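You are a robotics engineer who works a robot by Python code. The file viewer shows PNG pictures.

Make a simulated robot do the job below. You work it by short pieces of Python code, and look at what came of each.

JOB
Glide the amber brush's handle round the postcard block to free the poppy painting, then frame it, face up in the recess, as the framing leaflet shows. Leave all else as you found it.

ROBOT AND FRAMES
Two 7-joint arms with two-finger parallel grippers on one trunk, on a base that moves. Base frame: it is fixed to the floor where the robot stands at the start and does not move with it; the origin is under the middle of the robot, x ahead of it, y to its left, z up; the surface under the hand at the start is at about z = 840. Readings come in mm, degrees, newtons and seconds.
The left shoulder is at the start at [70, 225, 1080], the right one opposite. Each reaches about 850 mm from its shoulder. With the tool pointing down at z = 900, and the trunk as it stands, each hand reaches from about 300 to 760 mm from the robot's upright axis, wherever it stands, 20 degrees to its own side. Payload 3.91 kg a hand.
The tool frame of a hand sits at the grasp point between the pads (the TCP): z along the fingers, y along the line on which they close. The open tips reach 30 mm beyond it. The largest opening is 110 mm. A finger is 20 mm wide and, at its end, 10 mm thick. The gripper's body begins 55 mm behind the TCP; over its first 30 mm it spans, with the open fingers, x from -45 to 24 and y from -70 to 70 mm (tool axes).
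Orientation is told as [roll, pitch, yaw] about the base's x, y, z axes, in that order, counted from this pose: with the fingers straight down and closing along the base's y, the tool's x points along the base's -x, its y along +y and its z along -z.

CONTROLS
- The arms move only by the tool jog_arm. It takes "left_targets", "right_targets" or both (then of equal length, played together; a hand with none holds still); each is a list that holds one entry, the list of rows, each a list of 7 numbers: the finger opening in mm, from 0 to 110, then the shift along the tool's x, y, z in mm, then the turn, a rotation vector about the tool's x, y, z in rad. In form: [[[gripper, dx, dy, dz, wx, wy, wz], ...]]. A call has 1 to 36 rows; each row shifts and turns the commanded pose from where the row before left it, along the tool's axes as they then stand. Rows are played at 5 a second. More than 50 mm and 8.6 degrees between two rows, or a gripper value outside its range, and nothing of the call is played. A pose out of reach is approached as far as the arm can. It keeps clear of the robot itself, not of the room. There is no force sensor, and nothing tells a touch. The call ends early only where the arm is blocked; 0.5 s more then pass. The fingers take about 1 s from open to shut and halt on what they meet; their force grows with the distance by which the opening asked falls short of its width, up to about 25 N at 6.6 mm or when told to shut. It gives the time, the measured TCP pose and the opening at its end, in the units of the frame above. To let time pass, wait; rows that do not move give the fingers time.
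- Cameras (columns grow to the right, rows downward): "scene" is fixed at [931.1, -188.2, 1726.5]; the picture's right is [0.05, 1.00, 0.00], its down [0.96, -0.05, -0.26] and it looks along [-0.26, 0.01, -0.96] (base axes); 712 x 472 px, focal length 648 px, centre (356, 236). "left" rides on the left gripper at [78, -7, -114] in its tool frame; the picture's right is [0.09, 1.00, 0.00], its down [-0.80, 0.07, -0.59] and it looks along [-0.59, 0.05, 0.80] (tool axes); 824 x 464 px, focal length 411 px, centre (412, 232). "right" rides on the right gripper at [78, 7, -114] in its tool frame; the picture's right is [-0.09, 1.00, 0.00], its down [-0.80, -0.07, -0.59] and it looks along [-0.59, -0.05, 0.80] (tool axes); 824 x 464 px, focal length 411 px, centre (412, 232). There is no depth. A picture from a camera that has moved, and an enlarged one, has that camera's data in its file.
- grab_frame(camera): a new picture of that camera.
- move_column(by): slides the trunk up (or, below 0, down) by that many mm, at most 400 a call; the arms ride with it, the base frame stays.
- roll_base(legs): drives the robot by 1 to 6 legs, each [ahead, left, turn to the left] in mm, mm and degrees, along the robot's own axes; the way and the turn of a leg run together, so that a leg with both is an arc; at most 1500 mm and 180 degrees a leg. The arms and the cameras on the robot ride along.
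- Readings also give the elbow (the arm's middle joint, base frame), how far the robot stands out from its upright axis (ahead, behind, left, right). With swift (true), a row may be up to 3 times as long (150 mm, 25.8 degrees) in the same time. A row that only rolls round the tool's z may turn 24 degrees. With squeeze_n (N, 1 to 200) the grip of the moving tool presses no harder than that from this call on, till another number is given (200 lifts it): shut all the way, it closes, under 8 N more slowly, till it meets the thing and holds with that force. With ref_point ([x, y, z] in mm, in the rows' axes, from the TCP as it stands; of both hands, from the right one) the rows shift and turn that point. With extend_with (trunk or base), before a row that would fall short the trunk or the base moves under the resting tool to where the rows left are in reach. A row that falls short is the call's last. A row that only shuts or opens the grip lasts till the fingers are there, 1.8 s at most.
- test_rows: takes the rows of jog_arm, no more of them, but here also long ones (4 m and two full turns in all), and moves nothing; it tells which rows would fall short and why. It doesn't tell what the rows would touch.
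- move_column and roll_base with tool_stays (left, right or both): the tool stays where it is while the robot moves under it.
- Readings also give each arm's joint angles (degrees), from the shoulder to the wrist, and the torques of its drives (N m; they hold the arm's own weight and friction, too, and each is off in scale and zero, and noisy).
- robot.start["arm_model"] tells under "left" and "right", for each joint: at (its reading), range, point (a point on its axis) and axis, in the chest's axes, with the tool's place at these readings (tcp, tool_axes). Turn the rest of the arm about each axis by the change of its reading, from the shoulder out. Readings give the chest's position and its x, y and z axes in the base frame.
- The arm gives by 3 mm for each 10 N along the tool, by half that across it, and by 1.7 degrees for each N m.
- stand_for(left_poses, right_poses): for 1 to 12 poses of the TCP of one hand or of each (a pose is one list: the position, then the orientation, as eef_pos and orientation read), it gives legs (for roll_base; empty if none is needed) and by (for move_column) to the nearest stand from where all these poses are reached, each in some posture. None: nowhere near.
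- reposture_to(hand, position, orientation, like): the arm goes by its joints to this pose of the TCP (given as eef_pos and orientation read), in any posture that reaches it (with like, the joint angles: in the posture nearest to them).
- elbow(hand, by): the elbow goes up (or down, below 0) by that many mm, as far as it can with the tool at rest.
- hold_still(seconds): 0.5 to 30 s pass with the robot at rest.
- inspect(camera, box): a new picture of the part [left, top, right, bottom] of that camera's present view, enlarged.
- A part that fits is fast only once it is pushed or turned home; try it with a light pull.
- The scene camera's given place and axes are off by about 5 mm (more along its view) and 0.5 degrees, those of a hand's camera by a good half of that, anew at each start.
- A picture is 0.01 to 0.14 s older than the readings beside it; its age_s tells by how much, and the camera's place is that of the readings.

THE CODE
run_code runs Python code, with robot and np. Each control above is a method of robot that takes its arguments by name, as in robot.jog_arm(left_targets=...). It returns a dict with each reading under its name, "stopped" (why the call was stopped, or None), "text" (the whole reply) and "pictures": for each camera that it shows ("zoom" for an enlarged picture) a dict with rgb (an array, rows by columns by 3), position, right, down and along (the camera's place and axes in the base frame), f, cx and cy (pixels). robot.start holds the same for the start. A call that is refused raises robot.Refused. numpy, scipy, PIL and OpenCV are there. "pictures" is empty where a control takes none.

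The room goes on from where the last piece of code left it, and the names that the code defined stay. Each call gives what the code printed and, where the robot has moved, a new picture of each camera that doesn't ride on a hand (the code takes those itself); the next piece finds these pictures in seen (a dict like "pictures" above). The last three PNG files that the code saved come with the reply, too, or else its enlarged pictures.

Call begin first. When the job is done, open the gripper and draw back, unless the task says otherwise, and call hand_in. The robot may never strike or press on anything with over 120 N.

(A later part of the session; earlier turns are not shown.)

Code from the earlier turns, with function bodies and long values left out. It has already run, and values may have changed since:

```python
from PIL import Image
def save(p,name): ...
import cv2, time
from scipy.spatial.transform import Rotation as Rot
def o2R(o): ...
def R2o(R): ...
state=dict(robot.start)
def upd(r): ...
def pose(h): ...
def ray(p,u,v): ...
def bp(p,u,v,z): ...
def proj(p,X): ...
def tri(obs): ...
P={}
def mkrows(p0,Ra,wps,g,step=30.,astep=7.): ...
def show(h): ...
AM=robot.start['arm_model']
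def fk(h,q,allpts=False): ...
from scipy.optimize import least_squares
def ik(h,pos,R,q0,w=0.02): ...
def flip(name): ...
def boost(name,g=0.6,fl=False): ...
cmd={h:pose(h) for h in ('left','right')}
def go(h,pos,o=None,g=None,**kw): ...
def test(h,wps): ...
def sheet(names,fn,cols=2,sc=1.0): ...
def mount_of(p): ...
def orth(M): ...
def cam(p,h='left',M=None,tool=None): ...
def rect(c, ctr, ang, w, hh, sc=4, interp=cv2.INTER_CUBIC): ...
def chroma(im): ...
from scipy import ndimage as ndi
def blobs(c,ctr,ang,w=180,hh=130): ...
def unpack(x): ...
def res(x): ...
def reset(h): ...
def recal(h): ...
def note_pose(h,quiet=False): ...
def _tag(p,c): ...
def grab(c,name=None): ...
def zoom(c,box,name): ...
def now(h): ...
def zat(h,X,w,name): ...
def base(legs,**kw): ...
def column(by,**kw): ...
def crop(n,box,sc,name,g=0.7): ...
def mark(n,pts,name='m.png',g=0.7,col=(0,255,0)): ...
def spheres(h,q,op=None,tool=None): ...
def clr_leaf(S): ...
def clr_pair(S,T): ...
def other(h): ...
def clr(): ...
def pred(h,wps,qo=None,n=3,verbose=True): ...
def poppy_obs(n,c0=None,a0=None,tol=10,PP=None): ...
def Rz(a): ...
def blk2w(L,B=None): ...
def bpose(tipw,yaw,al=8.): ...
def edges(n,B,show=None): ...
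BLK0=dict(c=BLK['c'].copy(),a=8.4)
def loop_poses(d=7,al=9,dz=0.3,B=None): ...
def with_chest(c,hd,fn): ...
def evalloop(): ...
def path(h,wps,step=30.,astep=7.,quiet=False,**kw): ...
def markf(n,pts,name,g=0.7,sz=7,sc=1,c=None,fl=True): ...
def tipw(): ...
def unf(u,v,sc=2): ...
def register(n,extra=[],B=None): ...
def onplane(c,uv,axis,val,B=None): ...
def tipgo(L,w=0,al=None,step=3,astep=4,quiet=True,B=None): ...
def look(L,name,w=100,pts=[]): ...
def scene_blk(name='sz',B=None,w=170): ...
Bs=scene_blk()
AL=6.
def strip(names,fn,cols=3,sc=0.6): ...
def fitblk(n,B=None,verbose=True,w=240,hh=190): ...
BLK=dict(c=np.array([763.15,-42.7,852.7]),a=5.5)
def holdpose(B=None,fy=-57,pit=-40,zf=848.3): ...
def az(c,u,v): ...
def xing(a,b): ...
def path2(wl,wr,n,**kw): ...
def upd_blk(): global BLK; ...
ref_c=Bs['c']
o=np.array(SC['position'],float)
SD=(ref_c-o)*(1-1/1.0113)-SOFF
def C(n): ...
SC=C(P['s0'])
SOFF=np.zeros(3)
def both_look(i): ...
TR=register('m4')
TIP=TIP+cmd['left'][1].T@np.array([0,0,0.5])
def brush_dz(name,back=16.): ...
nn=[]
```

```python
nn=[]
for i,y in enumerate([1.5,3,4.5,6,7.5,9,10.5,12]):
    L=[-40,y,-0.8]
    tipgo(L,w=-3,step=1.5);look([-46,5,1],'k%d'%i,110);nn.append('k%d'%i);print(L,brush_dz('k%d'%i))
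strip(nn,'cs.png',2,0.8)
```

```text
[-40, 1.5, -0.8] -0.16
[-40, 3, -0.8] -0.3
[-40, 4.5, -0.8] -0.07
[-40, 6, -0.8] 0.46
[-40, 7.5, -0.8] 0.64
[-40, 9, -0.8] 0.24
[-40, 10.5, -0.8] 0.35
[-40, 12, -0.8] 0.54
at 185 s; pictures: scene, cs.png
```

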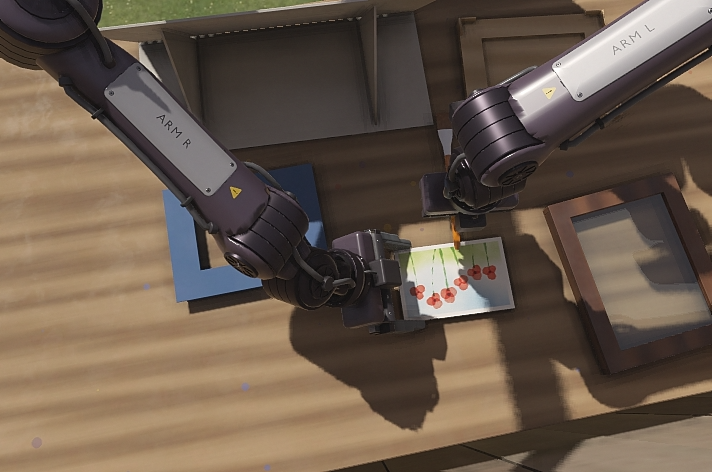

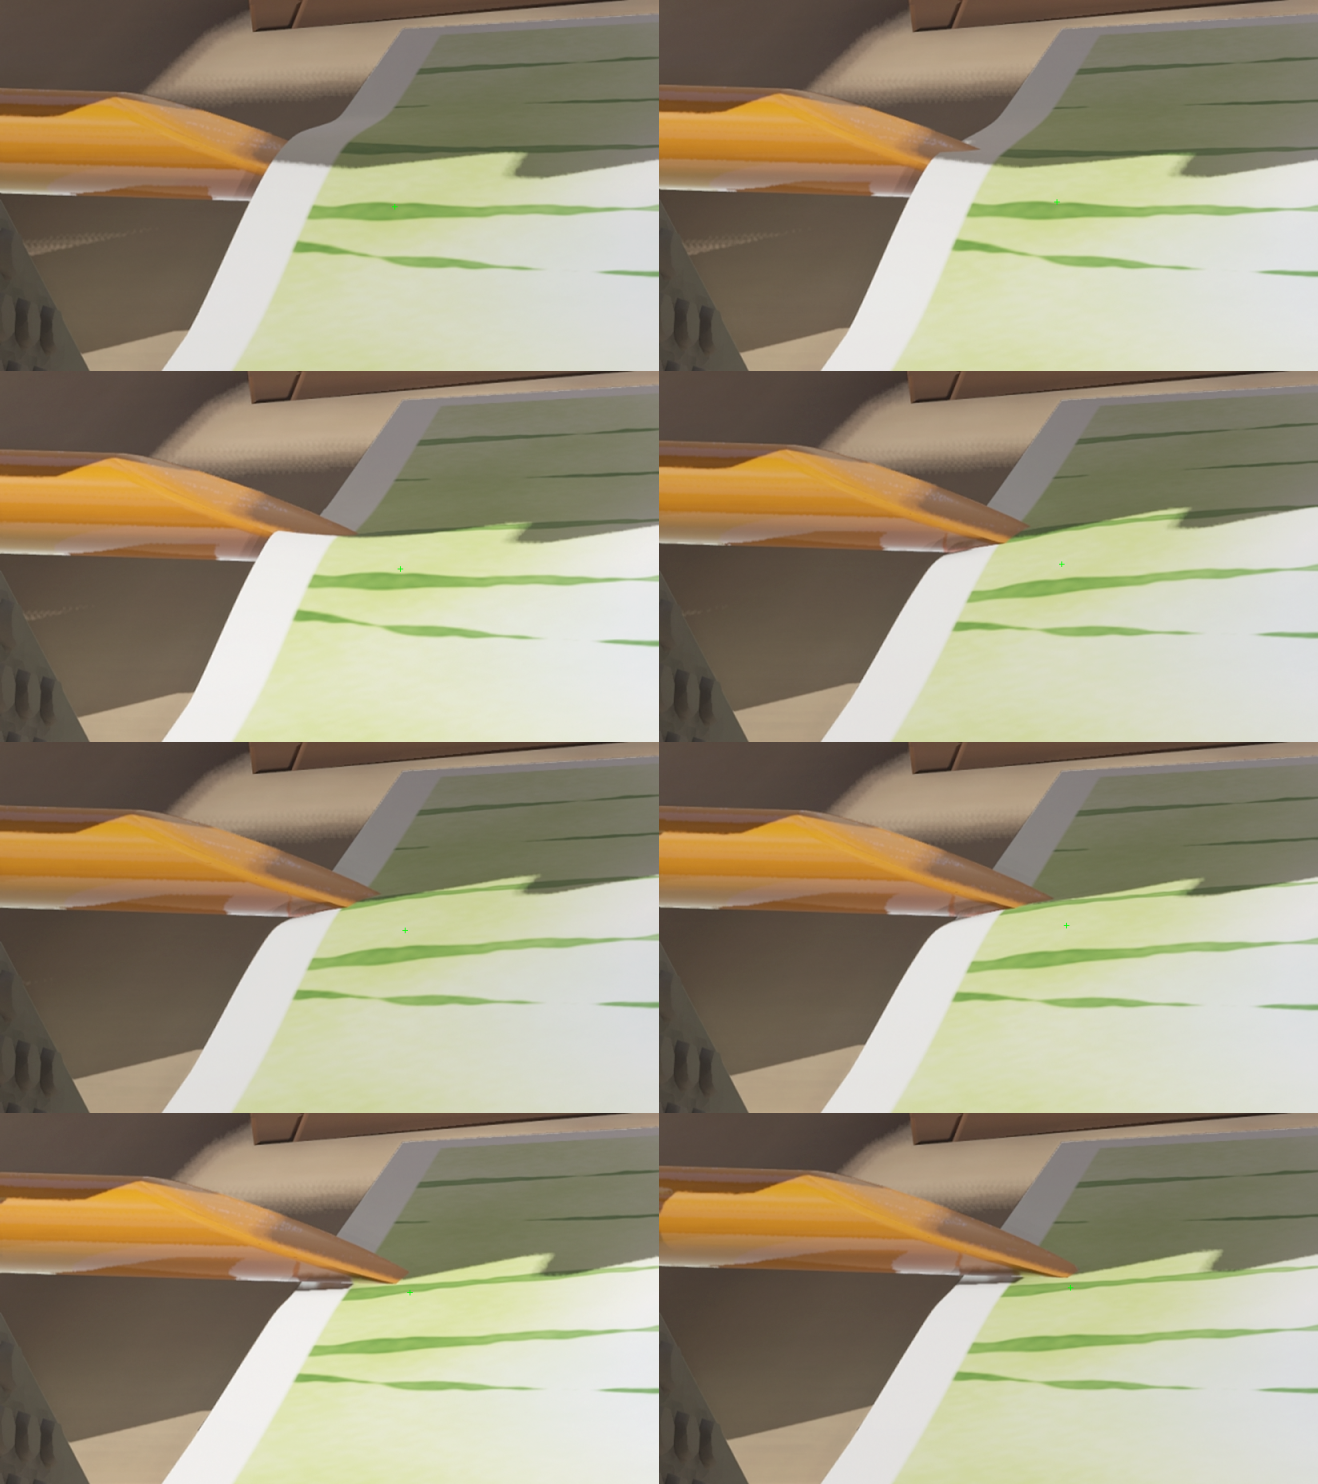

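```python
RAD=4.7
def bpose(tipw_,yaw,al=8.,roll=0.):
    R=o2R([roll,al,yaw]);up=-o2R([0,al,yaw])[:,2]
    return np.array(tipw_,float)+up*RAD-R@(TIP-[0,0,RAD]),R
def tp(L,w=0,roll=0,al=None,B=None):
    B=BLK if B is None else B
    return bpose(blk2w(L,B),B['a']+w,AL if al is None else al,roll)
def tipgo(L,w=0,al=None,roll=0,step=3,astep=4,quiet=True,B=None):
    p,R=tp(L,w,roll,al,B);p0,R0_=cmd['left']
    # turn about the tip: interpolate the tip's place, not the TCP's
    A=TIP-[0,0,RAD];a0=p0+R0_@A;a1=p+R@A;rv=Rot.from_matrix(R0_.T@R).as_rotvec()
    n=int(max(1,np.ceil(np.linalg.norm(a1-a0)/step-1e-6),np.ceil(np.degrees(np.linalg.norm(rv))/astep-1e-6)));w_=[]
    for i in range(1,n+1):
        Ri=R0_@Rot.from_rotvec(rv*i/n).as_matrix();w_.append((a0+(a1-a0)*i/n-Ri@A,Ri))
    return path('left',w_,step=45,astep=8,quiet=quiet)
tipgo([-40,12,3],w=-3,step=2)
tipgo([-56,12,3],w=-3,step=5)
tipgo([-54,0,0],w=-3,step=5)
wl=[tp([-41,0,-0.8],-3,0),tp([-41,0,-0.8],-3,-35),tp([-41,40,-0.8],-3,-35),tp([-41,66,-0.8],-3,-35)]
pred('left',wl);test('left',wl)
```

```text
[670. -47. 888.] [0. 6. 2.] err 0.0 [97, 22, -116, 93, -68, 11, 163] leaf (105, 26) pair (17, (24, 25))
[669. -32. 883.] [-35.   6.   2.] err 0.0 [88, 49, -113, 101, -41, 19, 148] leaf (118, 26) pair (37, (24, 25))
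[666.   8. 883.] [-35.   6.   2.] err 0.0 [89, 54, -114, 102, -42, 21, 144] leaf (152, 26) pair (90, (24, 25))
[663.  34. 883.] [-35.   6.   2.] err 0.0 [90, 57, -115, 102, -43, 23, 140] leaf (172, 26) pair (121, (28, 32))
every row is in reach
at 188 s; pictures: scene
```

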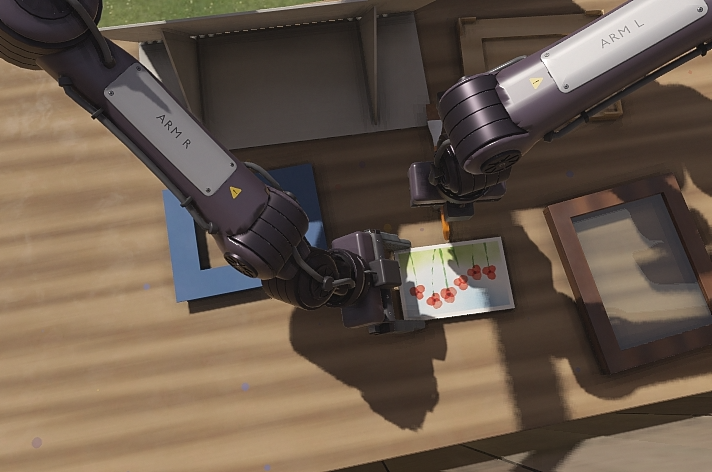

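```python
nn=[]
for i,(L,ro) in enumerate([([-51.5,0,-0.2],0),([-46,0,-0.3],0),([-42,0,-0.5],0),([-42,0,-0.5],-12),([-42,0,-0.6],-24),([-42,0,-0.7],-35)]):
    tipgo(L,w=-3,roll=ro,step=1.5,astep=3);look([-46,5,1],'k%d'%i,110);nn.append('k%d'%i)
note_pose('left')
strip(nn,'cs.png',2,0.8)
```

```text
left [668.8, -31.6, 883.0] [-35.0, 6.0, 1.5] err [ 0.9  0.5 -0.2] [-0.  -0.  -0.2] open 7.3 J [87, 49, -112, 102, -41, 18, 148]
at 194 s; pictures: scene, cs.png
```

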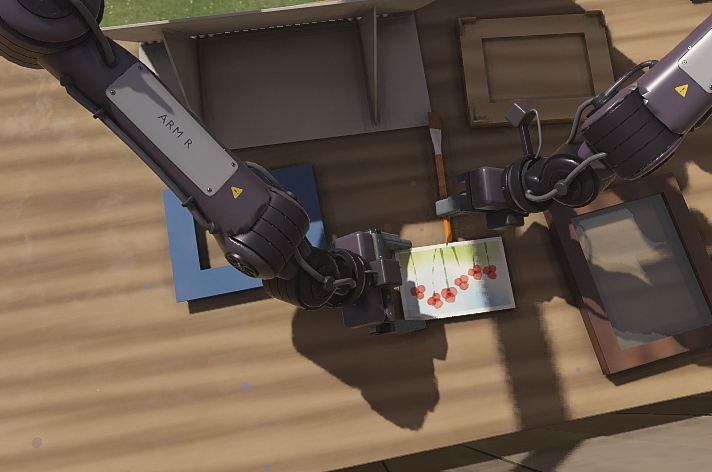

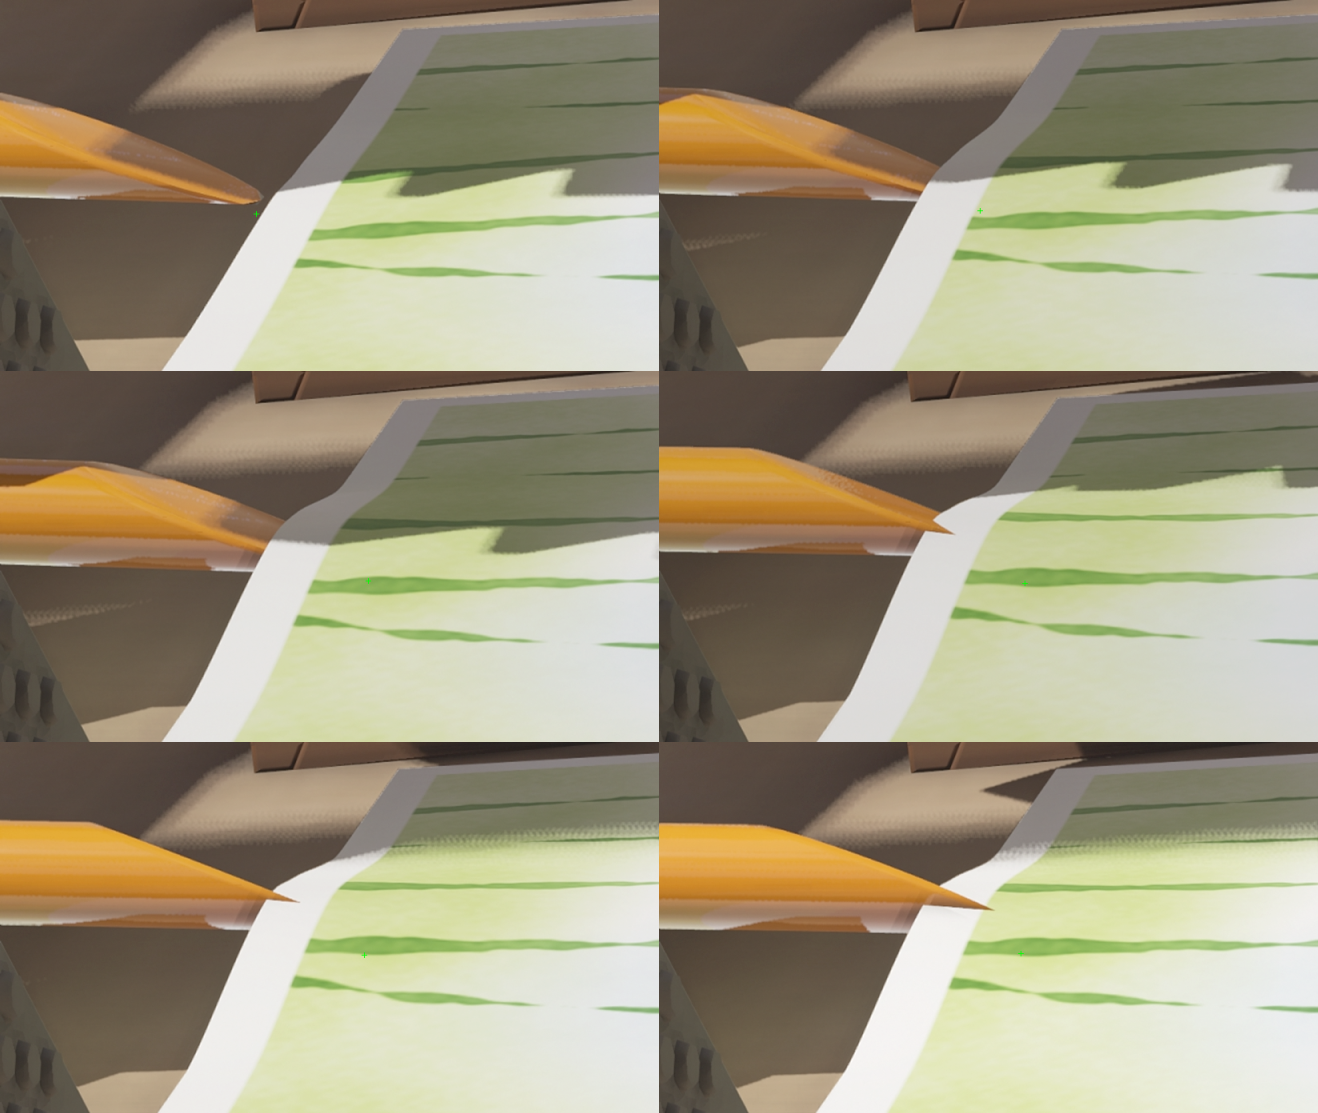

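```python
def rimview(name,y0=-40,y1=45,z0=-4,z1=9,sx=10,sz=20):
    c=cam(P[name],'right',tool=TR)
    yy,zz=np.meshgrid(np.arange(y0,y1,1/sx),np.arange(z1,z0,-1/sz))
    X=blk2w(np.stack([np.full_like(yy,-50),yy,zz],-1));uv=(proj(c,X)-.5).astype(np.float32)
    im=cv2.remap(c['rgb'],uv[...,0],uv[...,1],cv2.INTER_CUBIC);im=np.ascontiguousarray((255*(im/255.)**0.7).astype(np.uint8))
    for y in range(y0,y1,10):
        for z in range(z0,z1,2): cv2.circle(im,(int((y-y0)*sx),int((z1-z)*sz)),1,(255,0,0) if y==0 or z==0 else (0,0,255),-1)
    return im
Image.fromarray(np.vstack([rimview('k%d'%i) for i in(0,1,2,5)])).save('t.png')
nn=[]
for i,y in enumerate([2,4,6,8,11,14]):
    L=[-42,y,-0.8]
    tipgo(L,w=-3,roll=-35,step=1.5);look([-46,8,1],'j%d'%i,110);nn.append('j%d'%i)
strip(nn,'cs.png',2,0.8)
```

```text
at 199 s; pictures: scene, t.png, cs.png
```

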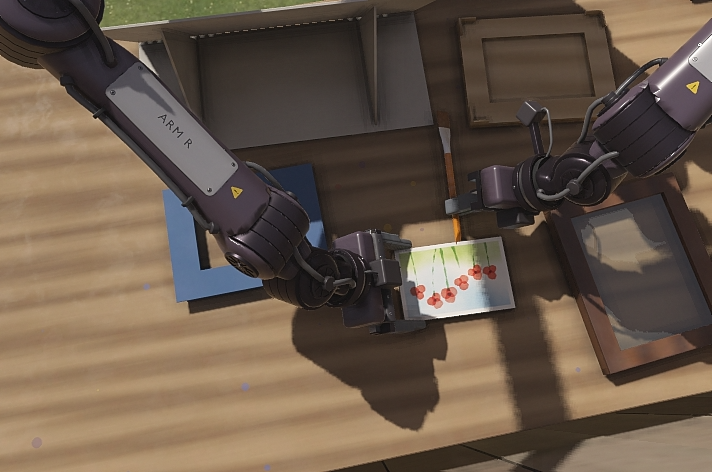

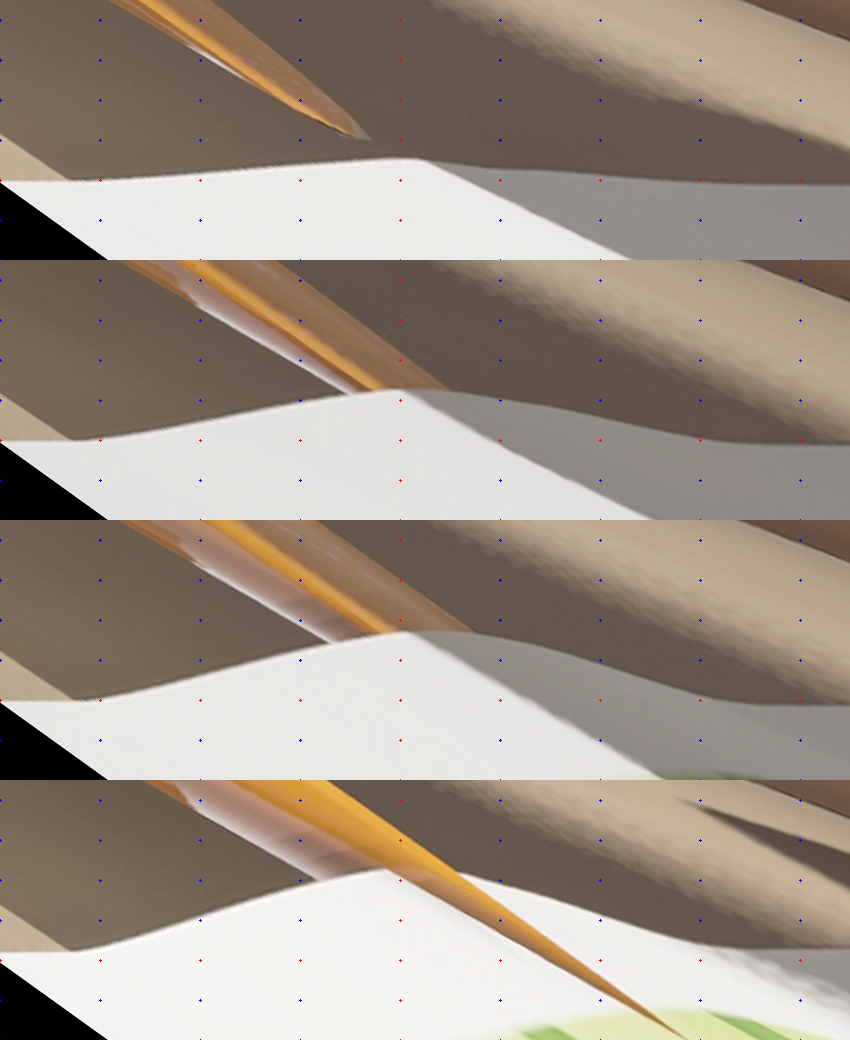

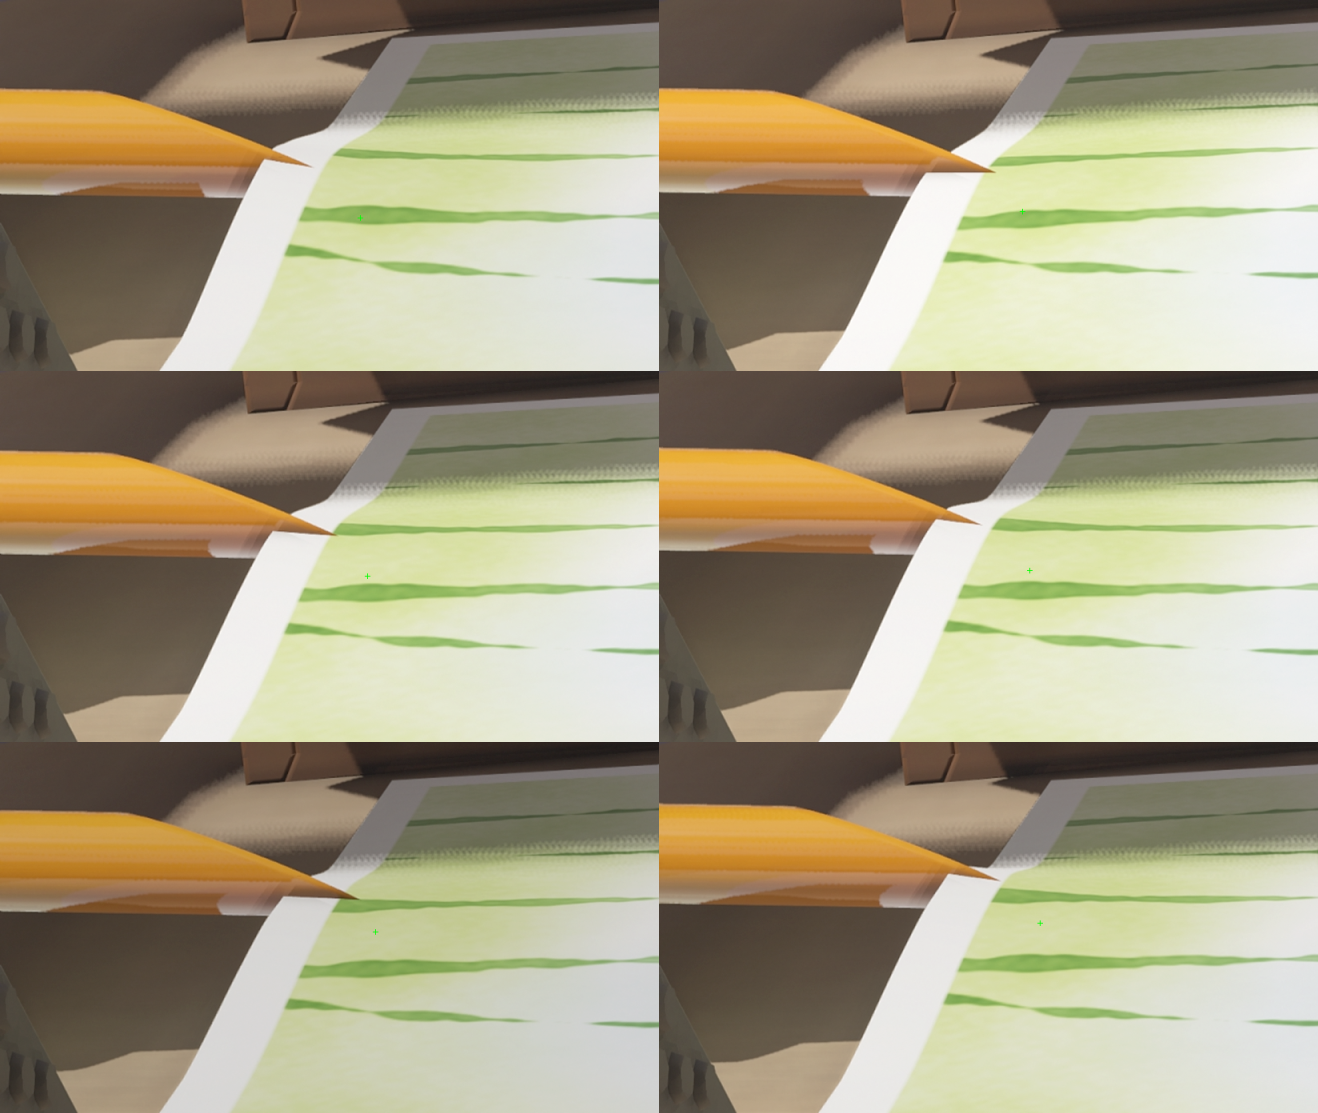

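```python
nn=[]
for i,y in enumerate([18,22,26,30,35,40]):
    L=[-42,y,-0.8]
    tipgo(L,w=-3,roll=-35,step=1.5);look([-46,28,1],'j%d'%i,110);nn.append('j%d'%i)
Image.fromarray(np.vstack([rimview('j%d'%i,-10,80) for i in(1,3,5)])).save('t.png')
upd_blk();note_pose('left')
strip(nn,'cs.png',2,0.8)
```

```text
sz n 4 [763.43 -40.92 852.7 ] a 4.87 scale 1.0018
block moved [-0.24  0.74  0.  ] 0.12
tip local [-41.8  36.6   0. ]
left [664.2, 7.5, 883.8] [-35.0, 5.9, 1.7] err [-0.4 -0.2  0.7] [ 0.  -0.1  0. ] open 7.3 J [88, 55, -113, 103, -42, 20, 143]
at 205 s; pictures: scene, t.png, sz.png, cs.png
```

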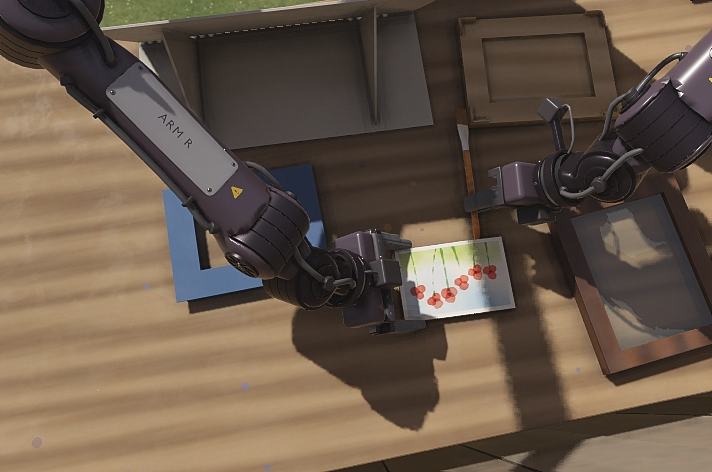

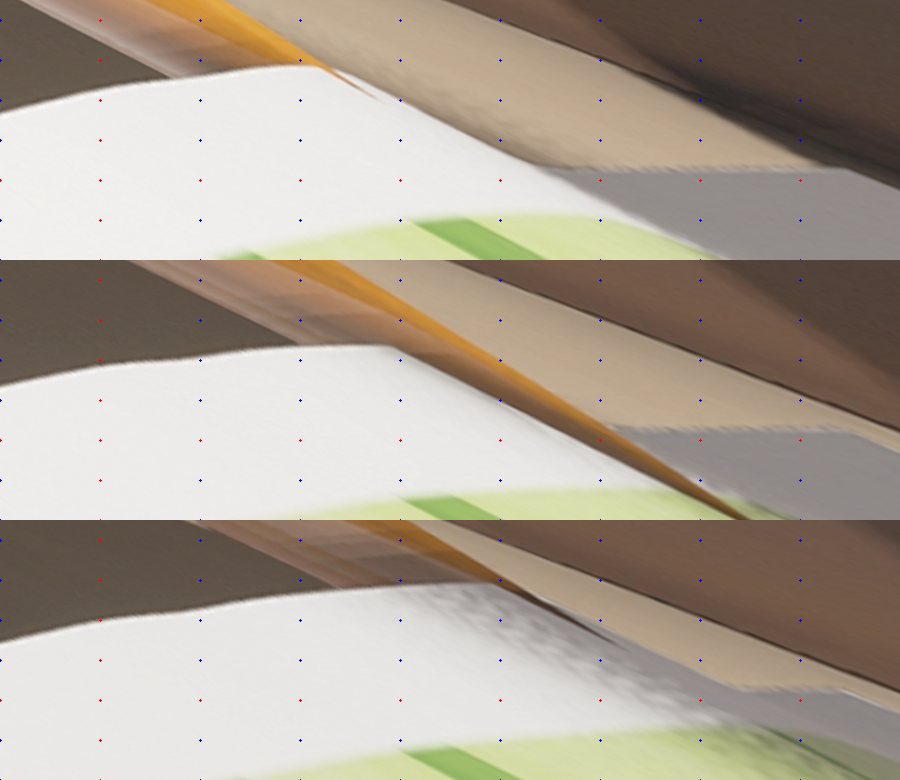

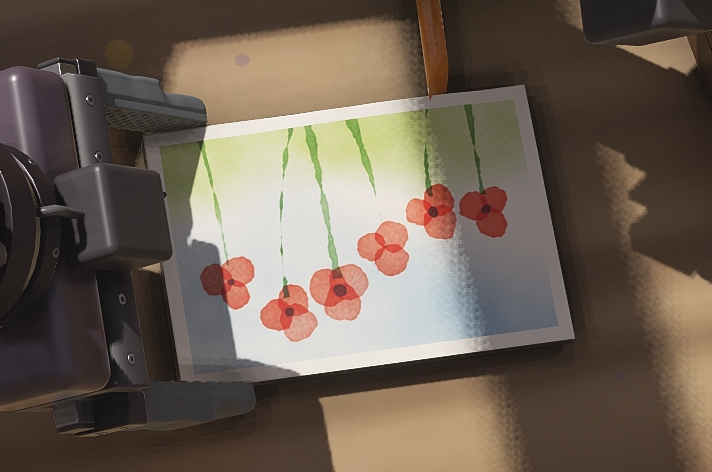

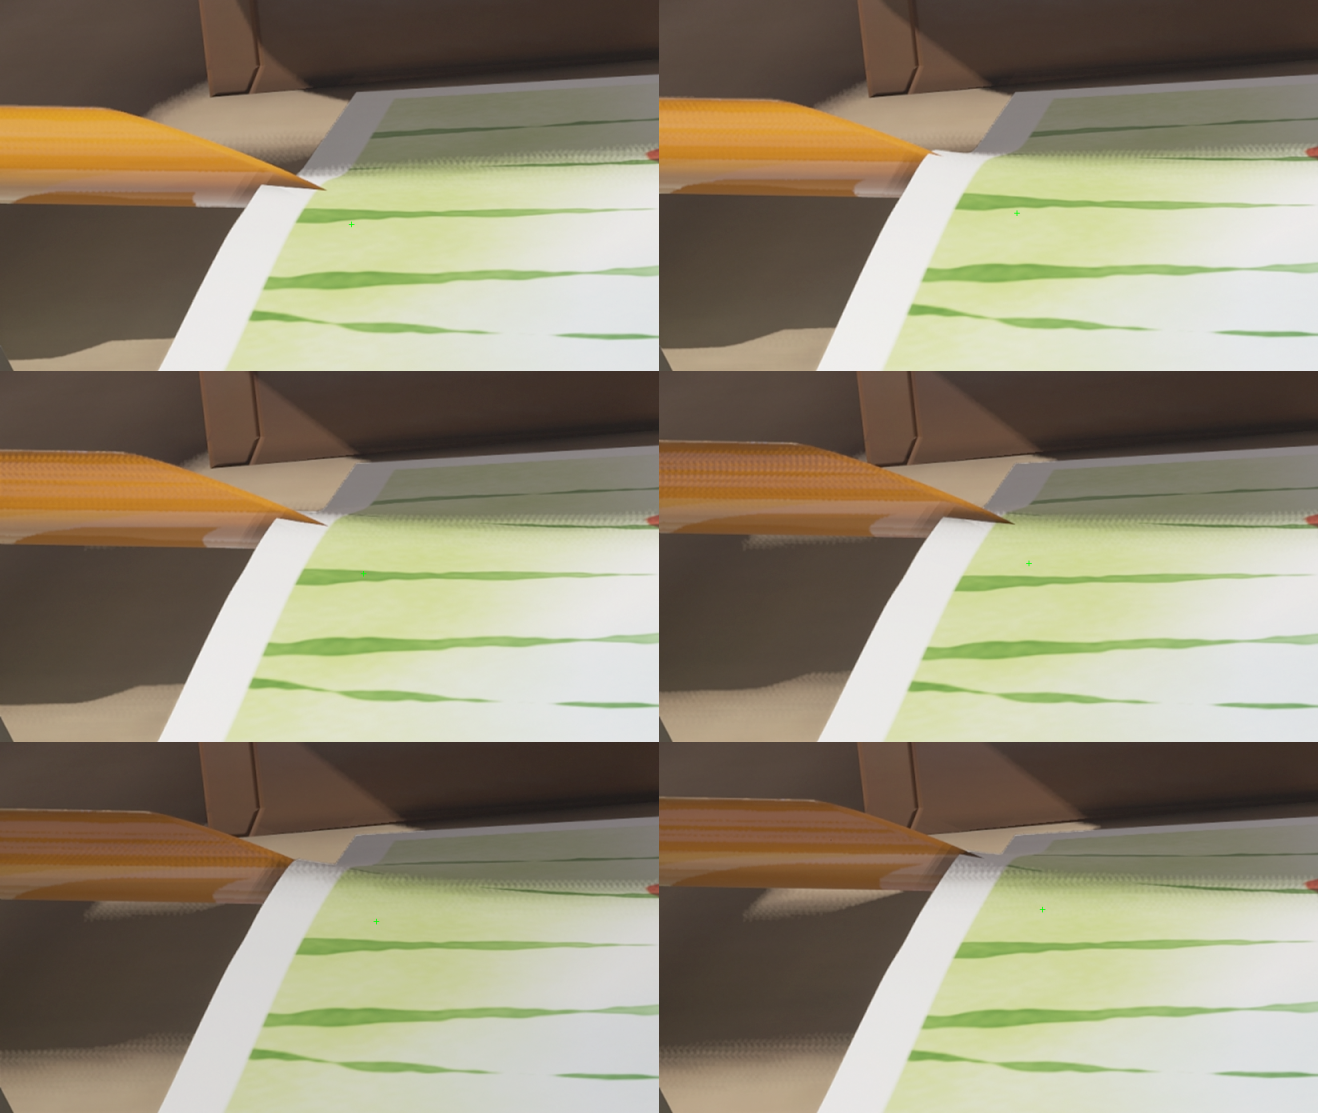

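```python
d=np.array([-26,-40,0.])
test('left',[(cmd['left'][0]+d,cmd['left'][1])])
path2((cmd['left'][0]+d,cmd['left'][1]),(cmd['right'][0]+d,cmd['right'][1]),20);clr()
BLK['c']=BLK['c']+d
upd_blk()
zoom('right',[240,110,590,310],'m4');TR=register('m4')
markf('m4',[blk2w([x,y,0]) for x in(-50,50) for y in(-75,75)]+[tipw()],'m4.png',c=cam(P['m4'],'right',tool=TR))
```

```text
every row is in reach
left [637.2, -31.3, 884.8] [-35.0, 5.9, 1.7] err [-1.4  1.   1.7] [ 0.  -0.1  0. ] open 7.3 J [89, 53, -114, 109, -40, 15, 150]
right [744.3, -157.9, 870.3] [-0.2, -39.9, 95.7] err [-0.2  0.7 -1. ] [-0.1 -0.2  0.1] open 99.9 J [93, 28, -126, 83, -21, 29, 61]
clear: leaf L (118, 26) R (69, 5) pair (119, (24, 25))
sz n 4 [736.87 -81.07 852.7 ] a 4.99 scale 1.0028
block moved [-0.56 -0.15  0.  ] 0.12
tip local [-41.1  36.8   0. ]
m4 4 [-0.63  1.2  -0.69 -0.48 -0.12  0.01] [-2.7 -1.9  1.2 -0.1  1.4 -0.2  0.2  1.4]
at 209 s; pictures: scene, sz.png, m4.png
```

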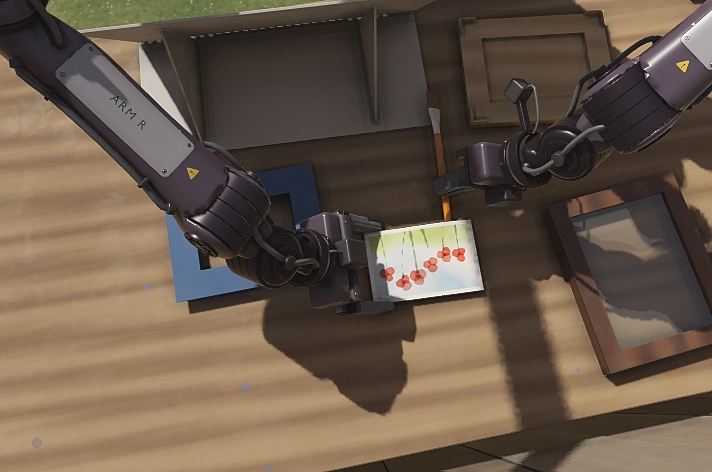

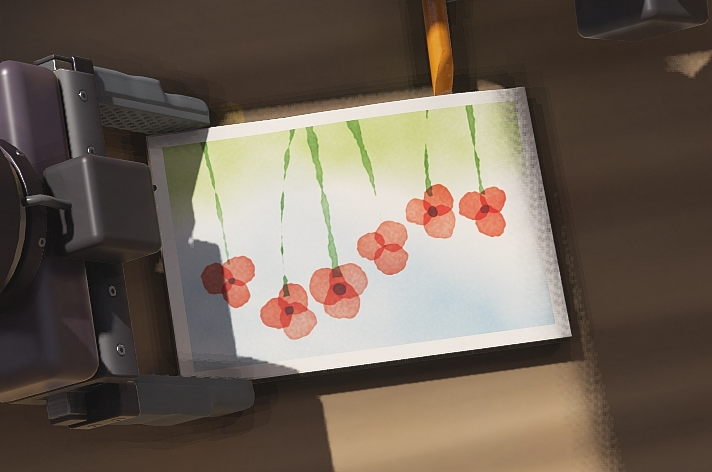

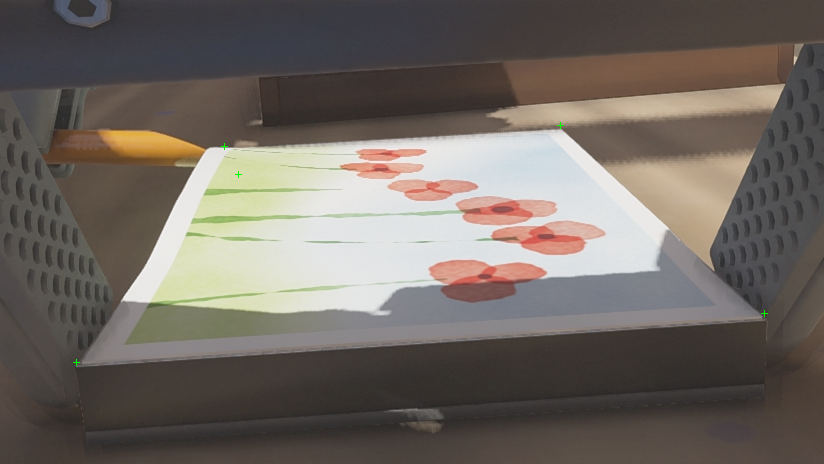

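```python
Bref=dict(c=np.array([763.67,-41.67,852.7]),a=4.74)
_t=(P['m4']['cmd'][0]-d+np.array([-0.15,0.26,-0.16]),Rot.from_rotvec(np.radians([-0.15,-0.03,0.03])).as_matrix()@P['m4']['cmd'][1])
TRL=((_t[0]-Bref['c'])@Rz(Bref['a']),Rz(Bref['a']).T@_t[1])
def setTR():
    global TR
    TR=(blk2w(TRL[0]),Rz(BLK['a'])@TRL[1])
setTR()
plan=[([-42,62,-0.8],-3,-35),([-43.5,68,-0.8],-22,-35),([-44.7,69.7,-0.8],-45,-35),([-43,68.5,-0.8],-68,-35),([-37,67,-0.8],-90,-35),([0,67,-0.8],-90,-35),([37,67,-0.8],-90,-35),([44.7,69.7,-0.8],-135,-35),([42,62,-0.8],-165,-35),([42,30,-0.8],-145,-33),([42,-5,-0.8],-135,-30)]
wl=[tp(L,w,r,7) for L,w,r in plan]
pred('left',wl);test('left',wl)
```

```text
[636. -10. 884.] [-35.   7.   2.] err 0.0 [89, 55, -115, 108, -41, 18, 148] leaf (127, 26) pair (122, (28, 32))
[641.  12. 884.] [-35.   7. -17.] err 0.0 [94, 49, -120, 98, -48, 32, 128] leaf (152, 26) pair (140, (28, 32))
[655.  30. 884.] [-35.   7. -40.] err 0.0 [99, 34, -130, 85, -55, 46, 104] leaf (200, 17) pair (155, (24, 25))
[677.  37. 884.] [-35.   7. -63.] err 0.0 [103, 16, -144, 72, -56, 60, 82] leaf (180, 3) pair (160, (24, 25))
[704.  37. 884.] [-35.   7. -85.] err 1.9 [94, -1, -147, 48, -84, 63, 38] leaf (126, 4) pair (118, (17, 21))
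[741.  40. 884.] [-35.   7. -85.] err 18.1 [92, -1, -147, 40, -84, 62, 35] leaf (120, 4) pair (121, (17, 21))
[778.  43. 884.] [-35.   7. -85.] err 35.2 [90, -3, -147, 32, -84, 61, 33] leaf (112, 4) pair (133, (17, 21))
[821.  23. 884.] [ -35.    7. -130.] err 45.6 [88, -12, -147, 28, -84, 39, -3] leaf (81, 5) pair (74, (17, 19))
[828. -11. 884.] [ -35.    7. -160.] err 26.7 [85, -19, -147, 24, -84, 26, -26] leaf (52, 5) pair (13, (17, 19))
[826. -24. 885.] [ -33.    7. -140.] err 42.8 [87, -18, -147, 24, -84, 36, -10] leaf (55, 5) pair (18, (17, 19))
[823. -50. 885.] [ -30.    7. -130.] err 45.7 [86, -20, -147, 22, -84, 41, 0] leaf (56, 5) pair (25, (17, 19))
left hand would fall short: row 6, 7, 8, 9, 10, 11 (row 6: joint 3, 5 at its end (1 is at the shoulder); short by 39.0 mm and 0.0 degrees; another posture of the arm reaches the last pose; with extend_with the robot looks for a place from which the rows are in reach)
at 209 s; pictures: scene
```

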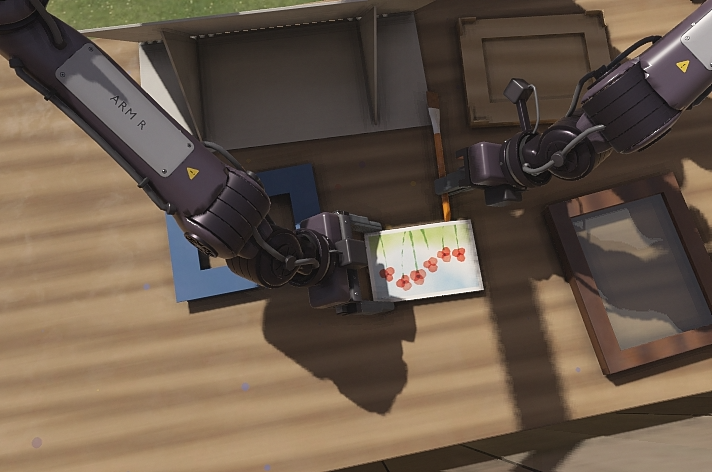

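```python
_AX={h:np.array(AM[h]['axis'])/np.linalg.norm(AM[h]['axis'],axis=1)[:,None] for h in AM}
_PT={h:np.array(AM[h]['point']) for h in AM}
def _K(a): return np.array([[0,-a[2],a[1]],[a[2],0,-a[0]],[-a[1],a[0],0]])
_KK={h:[(_K(a),_K(a)@_K(a)) for a in _AX[h]] for h in AM}
def fk(h,q,allpts=False):
    m=AM[h];R=np.array(state['chest axes']).T;t=np.array(state['chest position'],float);pts=[];axs=[]
    dq=np.radians(np.array(q)-m['at'])
    for i in range(7):
        c=_PT[h][i];pts.append(R@c+t);axs.append(R@_AX[h][i])
        Ri=np.eye(3)+np.sin(dq[i])*_KK[h][i][0]+(1-np.cos(dq[i]))*_KK[h][i][1]
        t=R@(c-Ri@c)+t;R=R@Ri
    p=R@np.array(m['tcp'])+t;Rt=R@np.array(m['tool_axes']).T
    return (p,Rt,np.array(pts),np.array(axs)) if allpts else (p,Rt)
def ik(h,pos,R,q0,w=0.02,marg=1.0):
    rg=np.array(AM[h]['range'])+[marg,-marg];q0=np.clip(np.array(q0,float),rg[:,0]+.1,rg[:,1]-.1);ca={}
    def ev(q):
        k=q.tobytes()
        if k not in ca: ca.clear();ca[k]=fk(h,q,True)
        return ca[k]
    def f(q):
        p,Rt,_,_=ev(q);return np.r_[p-pos,np.degrees(cv2.Rodrigues(Rt@R.T)[0].ravel())*3,w*(q-q0)]
    def J(q):
        p,Rt,pts,axs=ev(q);return np.vstack([np.cross(axs,p-pts).T*np.pi/180,3*axs.T,w*np.eye(7)])
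    s=least_squares(f,q0,jac=J,bounds=(rg[:,0],rg[:,1]),xtol=1e-5,ftol=1e-5,max_nfev=60)
    return s.x,np.linalg.norm(s.fun[:6])
def lead_h(lam,phi,d,al=7):
    # heights over the pad where the rim meets the blade's leading and trailing edge
    th=np.radians(np.linspace(-179,179,719));s=RAD*(1-np.cos(th))/np.tan(np.radians(24));a=th-np.radians(phi)
    l=RAD*np.sin(a);z=RAD*(1-np.cos(a))+s*np.sin(np.radians(al));lam=np.radians(lam)
    dep=d-s*np.cos(lam)-l*np.sin(lam);i=np.nonzero(dep>0)[0];z0=z.min()
    return round(z[i[-1]]-z0,1),round(z[i[0]]-z0,1),round(dep.max(),1)
for a in [(0,0,10),(0,0,7),(0,35,8),(45,25,6),(45,15,6),(45,0,5),(30,20,6),(30,30,7),(55,10,5),(20,25,7)]: print(a,lead_h(*a))
t0=time.time()
for cx,a in[(737,5),(700,5),(700,20),(680,30)]:
    B=dict(c=np.array([cx,-81,852.7]),a=a)
    qr,er=ik('right',*holdpose(B),state['right_joint angles']);T=spheres('right',qr,100)
    print('block',cx,a,'right',round(er,1),clr_leaf(T)[0])
    for nme,L,w0 in[('leftside',[40,68,0],-90),('far',[44,25,0],-180)]:
        o=[]
        for lam,phi in[(0,35),(20,25),(30,20),(45,25),(45,15),(55,10),(45,0)]:
            q,e=ik('left',*tp(L,w0+lam,-phi,7,B),[105,10,-130,65,-65,40,160+w0+lam]);o.append((lam,phi,int(round(e)),clr_pair(spheres('left',q,8),T)[0]))
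        print('  ',nme,o)
print(time.time()-t0)
```

```text
(0, 0, 10) (np.float64(5.6), np.float64(5.6), np.float64(10.0))
(0, 0, 7) (np.float64(4.0), np.float64(4.0), np.float64(7.0))
(0, 35, 8) (np.float64(1.9), np.float64(7.2), np.float64(8.0))
(45, 25, 6) (np.float64(1.5), np.float64(8.8), np.float64(7.9))
(45, 15, 6) (np.float64(1.9), np.float64(8.3), np.float64(7.5))
(45, 0, 5) (np.float64(2.0), np.float64(6.6), np.float64(5.7))
(30, 20, 6) (np.float64(1.6), np.float64(7.0), np.float64(7.0))
(30, 30, 7) (np.float64(1.6), np.float64(8.1), np.float64(8.4))
(55, 10, 5) (np.float64(1.7), np.float64(8.9), np.float64(6.7))
(20, 25, 7) (np.float64(1.8), np.float64(7.1), np.float64(7.8))
block 737 5 right 0.0 67
   leftside [(0, 35, 37, 144), (20, 25, 0, 152), (30, 20, 0, 148), (45, 25, 0, 147), (45, 15, 0, 137), (55, 10, 0, 123), (45, 0, 0, 115)]
   far [(0, 35, 25, -15), (20, 25, 18, 16), (30, 20, 10, 37), (45, 25, 27, 50), (45, 15, 0, 62), (55, 10, 0, 82), (45, 0, 0, 81)]
block 700 5 right 0.0 61
   leftside [(0, 35, 20, 143), (20, 25, 0, 152), (30, 20, 0, 148), (45, 25, 0, 147), (45, 15, 0, 137), (55, 10, 0, 123), (45, 0, 0, 115)]
   far [(0, 35, 13, -27), (20, 25, 2, 12), (30, 20, 0, 43), (45, 25, 10, 49), (45, 15, 0, 68), (55, 10, 0, 82), (45, 0, 0, 81)]
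block 700 20 right 0.0 75
   leftside [(0, 35, 0, 147), (20, 25, 0, 152), (30, 20, 0, 148), (45, 25, 0, 147), (45, 15, 0, 136), (55, 10, 0, 123), (45, 0, 0, 115)]
   far [(0, 35, 19, -14), (20, 25, 3, 18), (30, 20, 0, 45), (45, 25, 6, 53), (45, 15, 0, 68), (55, 10, 0, 82), (45, 0, 0, 81)]
block 680 30 right 0.0 81
   leftside [(0, 35, 0, 150), (20, 25, 0, 152), (30, 20, 0, 148), (45, 25, 0, 147), (45, 15, 0, 136), (55, 10, 0, 123), (45, 0, 0, 115)]
   far [(0, 35, 16, -10), (20, 25, 0, 26), (30, 20, 0, 45), (45, 25, 0, 63), (45, 15, 0, 68), (55, 10, 0, 82), (45, 0, 0, 81)]
1.4254045486450195
at 209 s; pictures: none, as the robot has not moved
```

```python
def tl():
    return ((tipw()-BLK['c'])@Rz(BLK['a'])).round(1)
def cutstep(L,w,roll,i,al=7,step=1.5):
    r=tipgo(L,w=w,roll=roll,al=al,step=step,astep=2.5)
    zat('right',blk2w([L[0],L[1],2]),110,'j%d'%i);markf('j%d'%i,[],'j%d.png'%i,c=C('j%d'%i),g=0.8)
    zat('scene',blk2w([L[0],L[1],0]),70,'s%d_'%i)
    a=np.array(Image.open('j%d.png'%i));b=cv2.resize((255*(P['s%d_'%i]['rgb']/255.)**0.75).astype(np.uint8),(700,464))
    import os;os.remove('s%d_.png'%i)
    Image.fromarray(np.hstack([a,b])).save('j%d.png'%i)
    return r['ok']
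def cut(seq,fn='cs.png',sc=0.55):
    nn=[]
    for i,s_ in enumerate(seq):
        ok=cutstep(s_[0],s_[1],s_[2],i,*s_[3:]);nn.append('j%d'%i)
        if not ok: break
    note_pose('left');clr()
    strip(nn,fn,2 if len(nn)>3 else 1,sc if len(nn)>3 else 0.7)
cut([([-42,50,-0.8],-3,-35),([-42,61,-0.8],-3,-35),([-42.5,66.5,-0.8],-15,-35),([-43,69,-0.8],-33,-33)])
```

```text
left [647.2, 22.1, 886.3] [-33.3, 7.0, -28.1] err [-0.7  1.   1.7] [-0.3  0.1  0. ] open 7.3 J [95, 43, -121, 94, -55, 35, 116]
clear: leaf L (199, 24) R (71, 5) pair (155, (24, 25))
at 216 s; pictures: scene, cs.png
```

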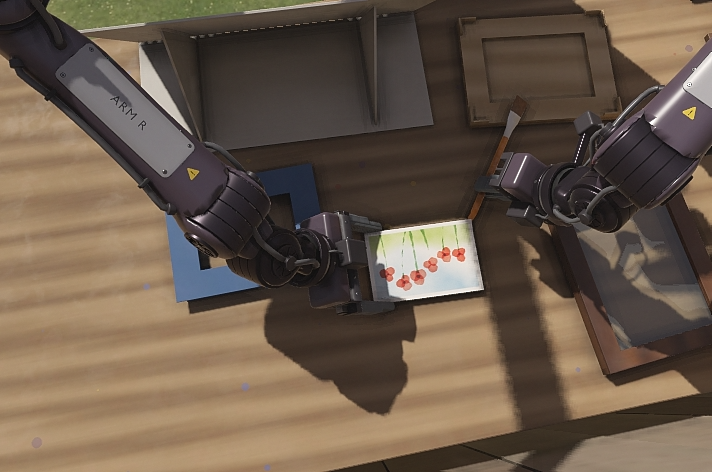

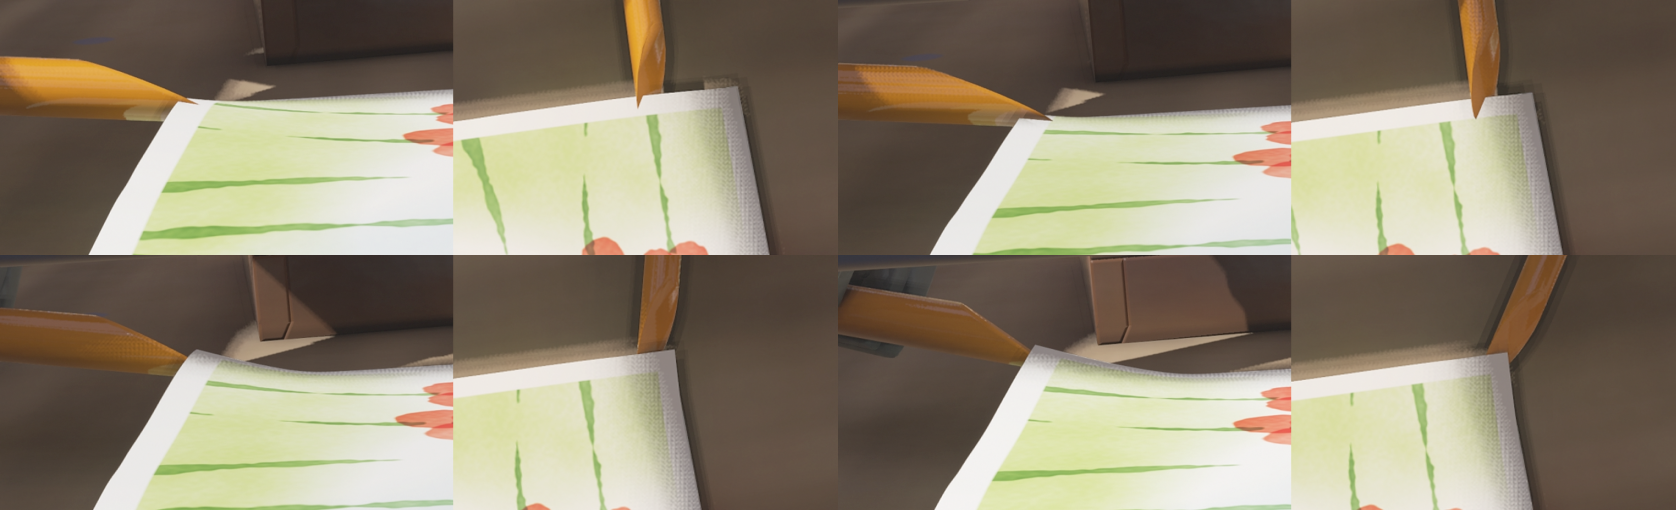

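```python
cut([([-41,68.5,-0.8],-52,-28),([-34,68.5,-0.8],-52,-28),([-25,68.5,-0.8],-52,-28),([-12,68.5,-0.8],-52,-28)])
```

```text
left [690.9, 33.4, 886.5] [-28.0, 7.0, -47.2] err [-0.9  0.5  0.8] [-0.  -0.  -0.1] open 7.3 J [97, 28, -125, 76, -66, 41, 92]
clear: leaf L (198, 2) R (73, 5) pair (153, (24, 25))
at 223 s; pictures: scene, cs.png
```

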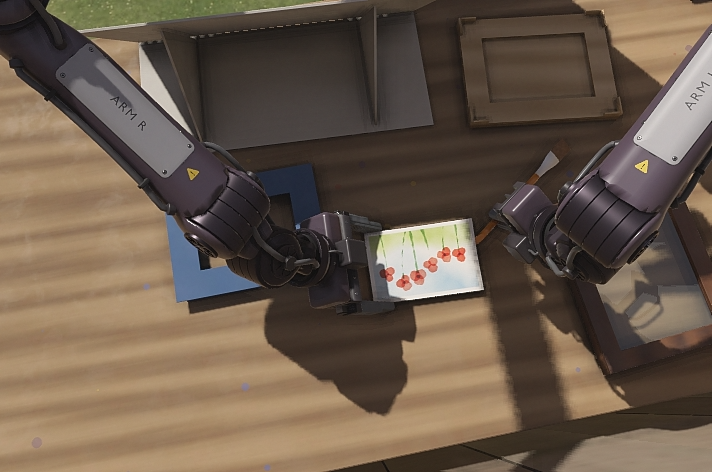

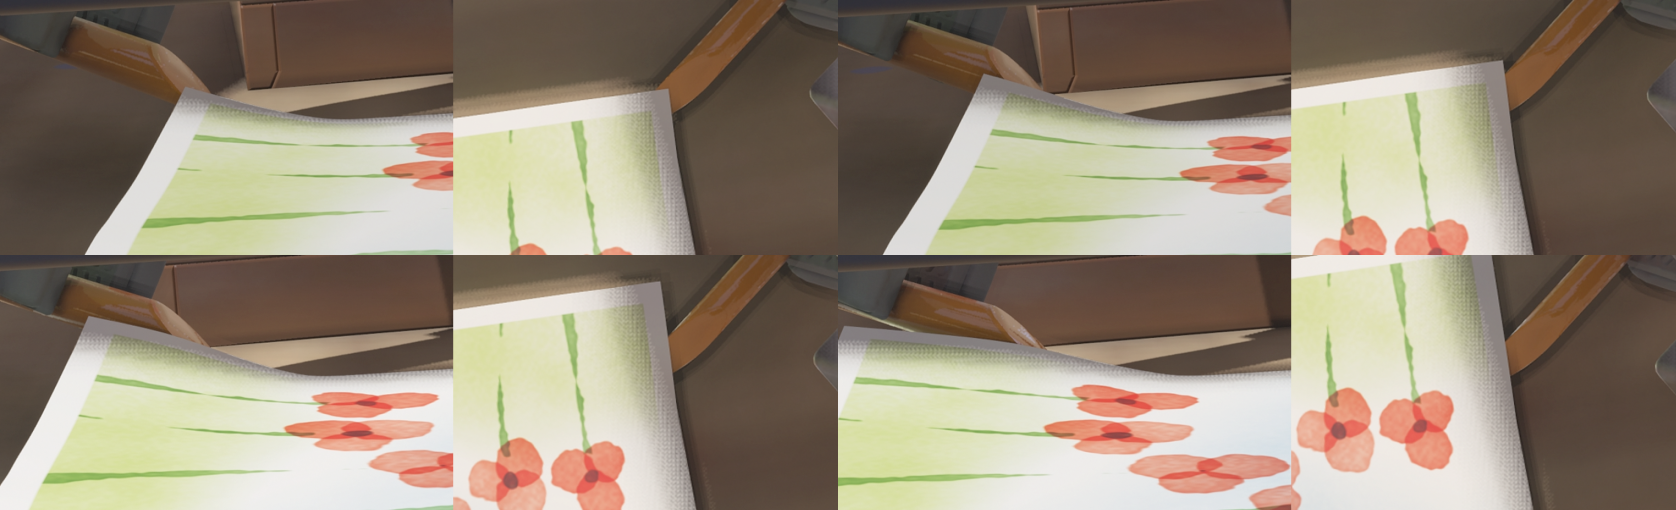

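```python
plan=[([10,68.5,-0.8],-52,-28),([30,68.5,-0.8],-54,-26),([40,68.5,-0.8],-65,-24),([43.5,69,-0.8],-85,-20),([44.5,69.5,-0.8],-110,-18),([44,68,-0.8],-135,-16),([44,45,-0.8],-135,-16),([44,20,-0.8],-135,-16),([44,0,-0.8],-133,-15)]
wl=[tp(L,w,r,7) for L,w,r in plan]
pred('left',wl);test('left',wl)
```

```text
[714.  35. 886.] [-28.   7. -47.] err 0.0 [96, 22, -128, 67, -67, 46, 88] leaf (188, 3) pair (151, (24, 28))
[735.  37. 886.] [-26.   7. -49.] err 0.0 [96, 17, -131, 61, -67, 49, 85] leaf (178, 3) pair (149, (24, 24))
[753.  41. 886.] [-24.   7. -60.] err 0.0 [97, 9, -141, 53, -66, 56, 74] leaf (162, 3) pair (149, (24, 24))
[774.  45. 887.] [-20.   7. -80.] err 0.0 [95, 1, -146, 44, -71, 54, 51] leaf (138, 4) pair (147, (21, 24))
[796.  41. 887.] [ -18.    7. -105.] err 0.1 [88, -7, -146, 27, -82, 48, 17] leaf (100, 5) pair (118, (17, 21))
[814.  26. 888.] [ -16.    7. -130.] err 0.0 [93, -6, -144, 38, -74, 38, 5] leaf (105, 5) pair (100, (17, 19))
[816.   3. 888.] [ -16.    7. -130.] err 0.0 [89, -12, -146, 30, -77, 41, 3] leaf (93, 5) pair (76, (17, 19))
[818. -22. 888.] [ -16.    7. -130.] err 3.9 [86, -16, -146, 21, -80, 42, -1] leaf (69, 5) pair (54, (17, 19))
[818. -40. 888.] [ -15.    7. -128.] err 5.4 [86, -18, -146, 21, -79, 43, 4] leaf (67, 5) pair (43, (17, 19))
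left hand would fall short: row 8, 9 (row 8: joint 3 at its end (1 is at the shoulder); short by 12.0 mm and 0.0 degrees; another posture of the arm reaches the last pose; with extend_with the robot looks for a place from which the rows are in reach)
at 223 s; pictures: scene
```

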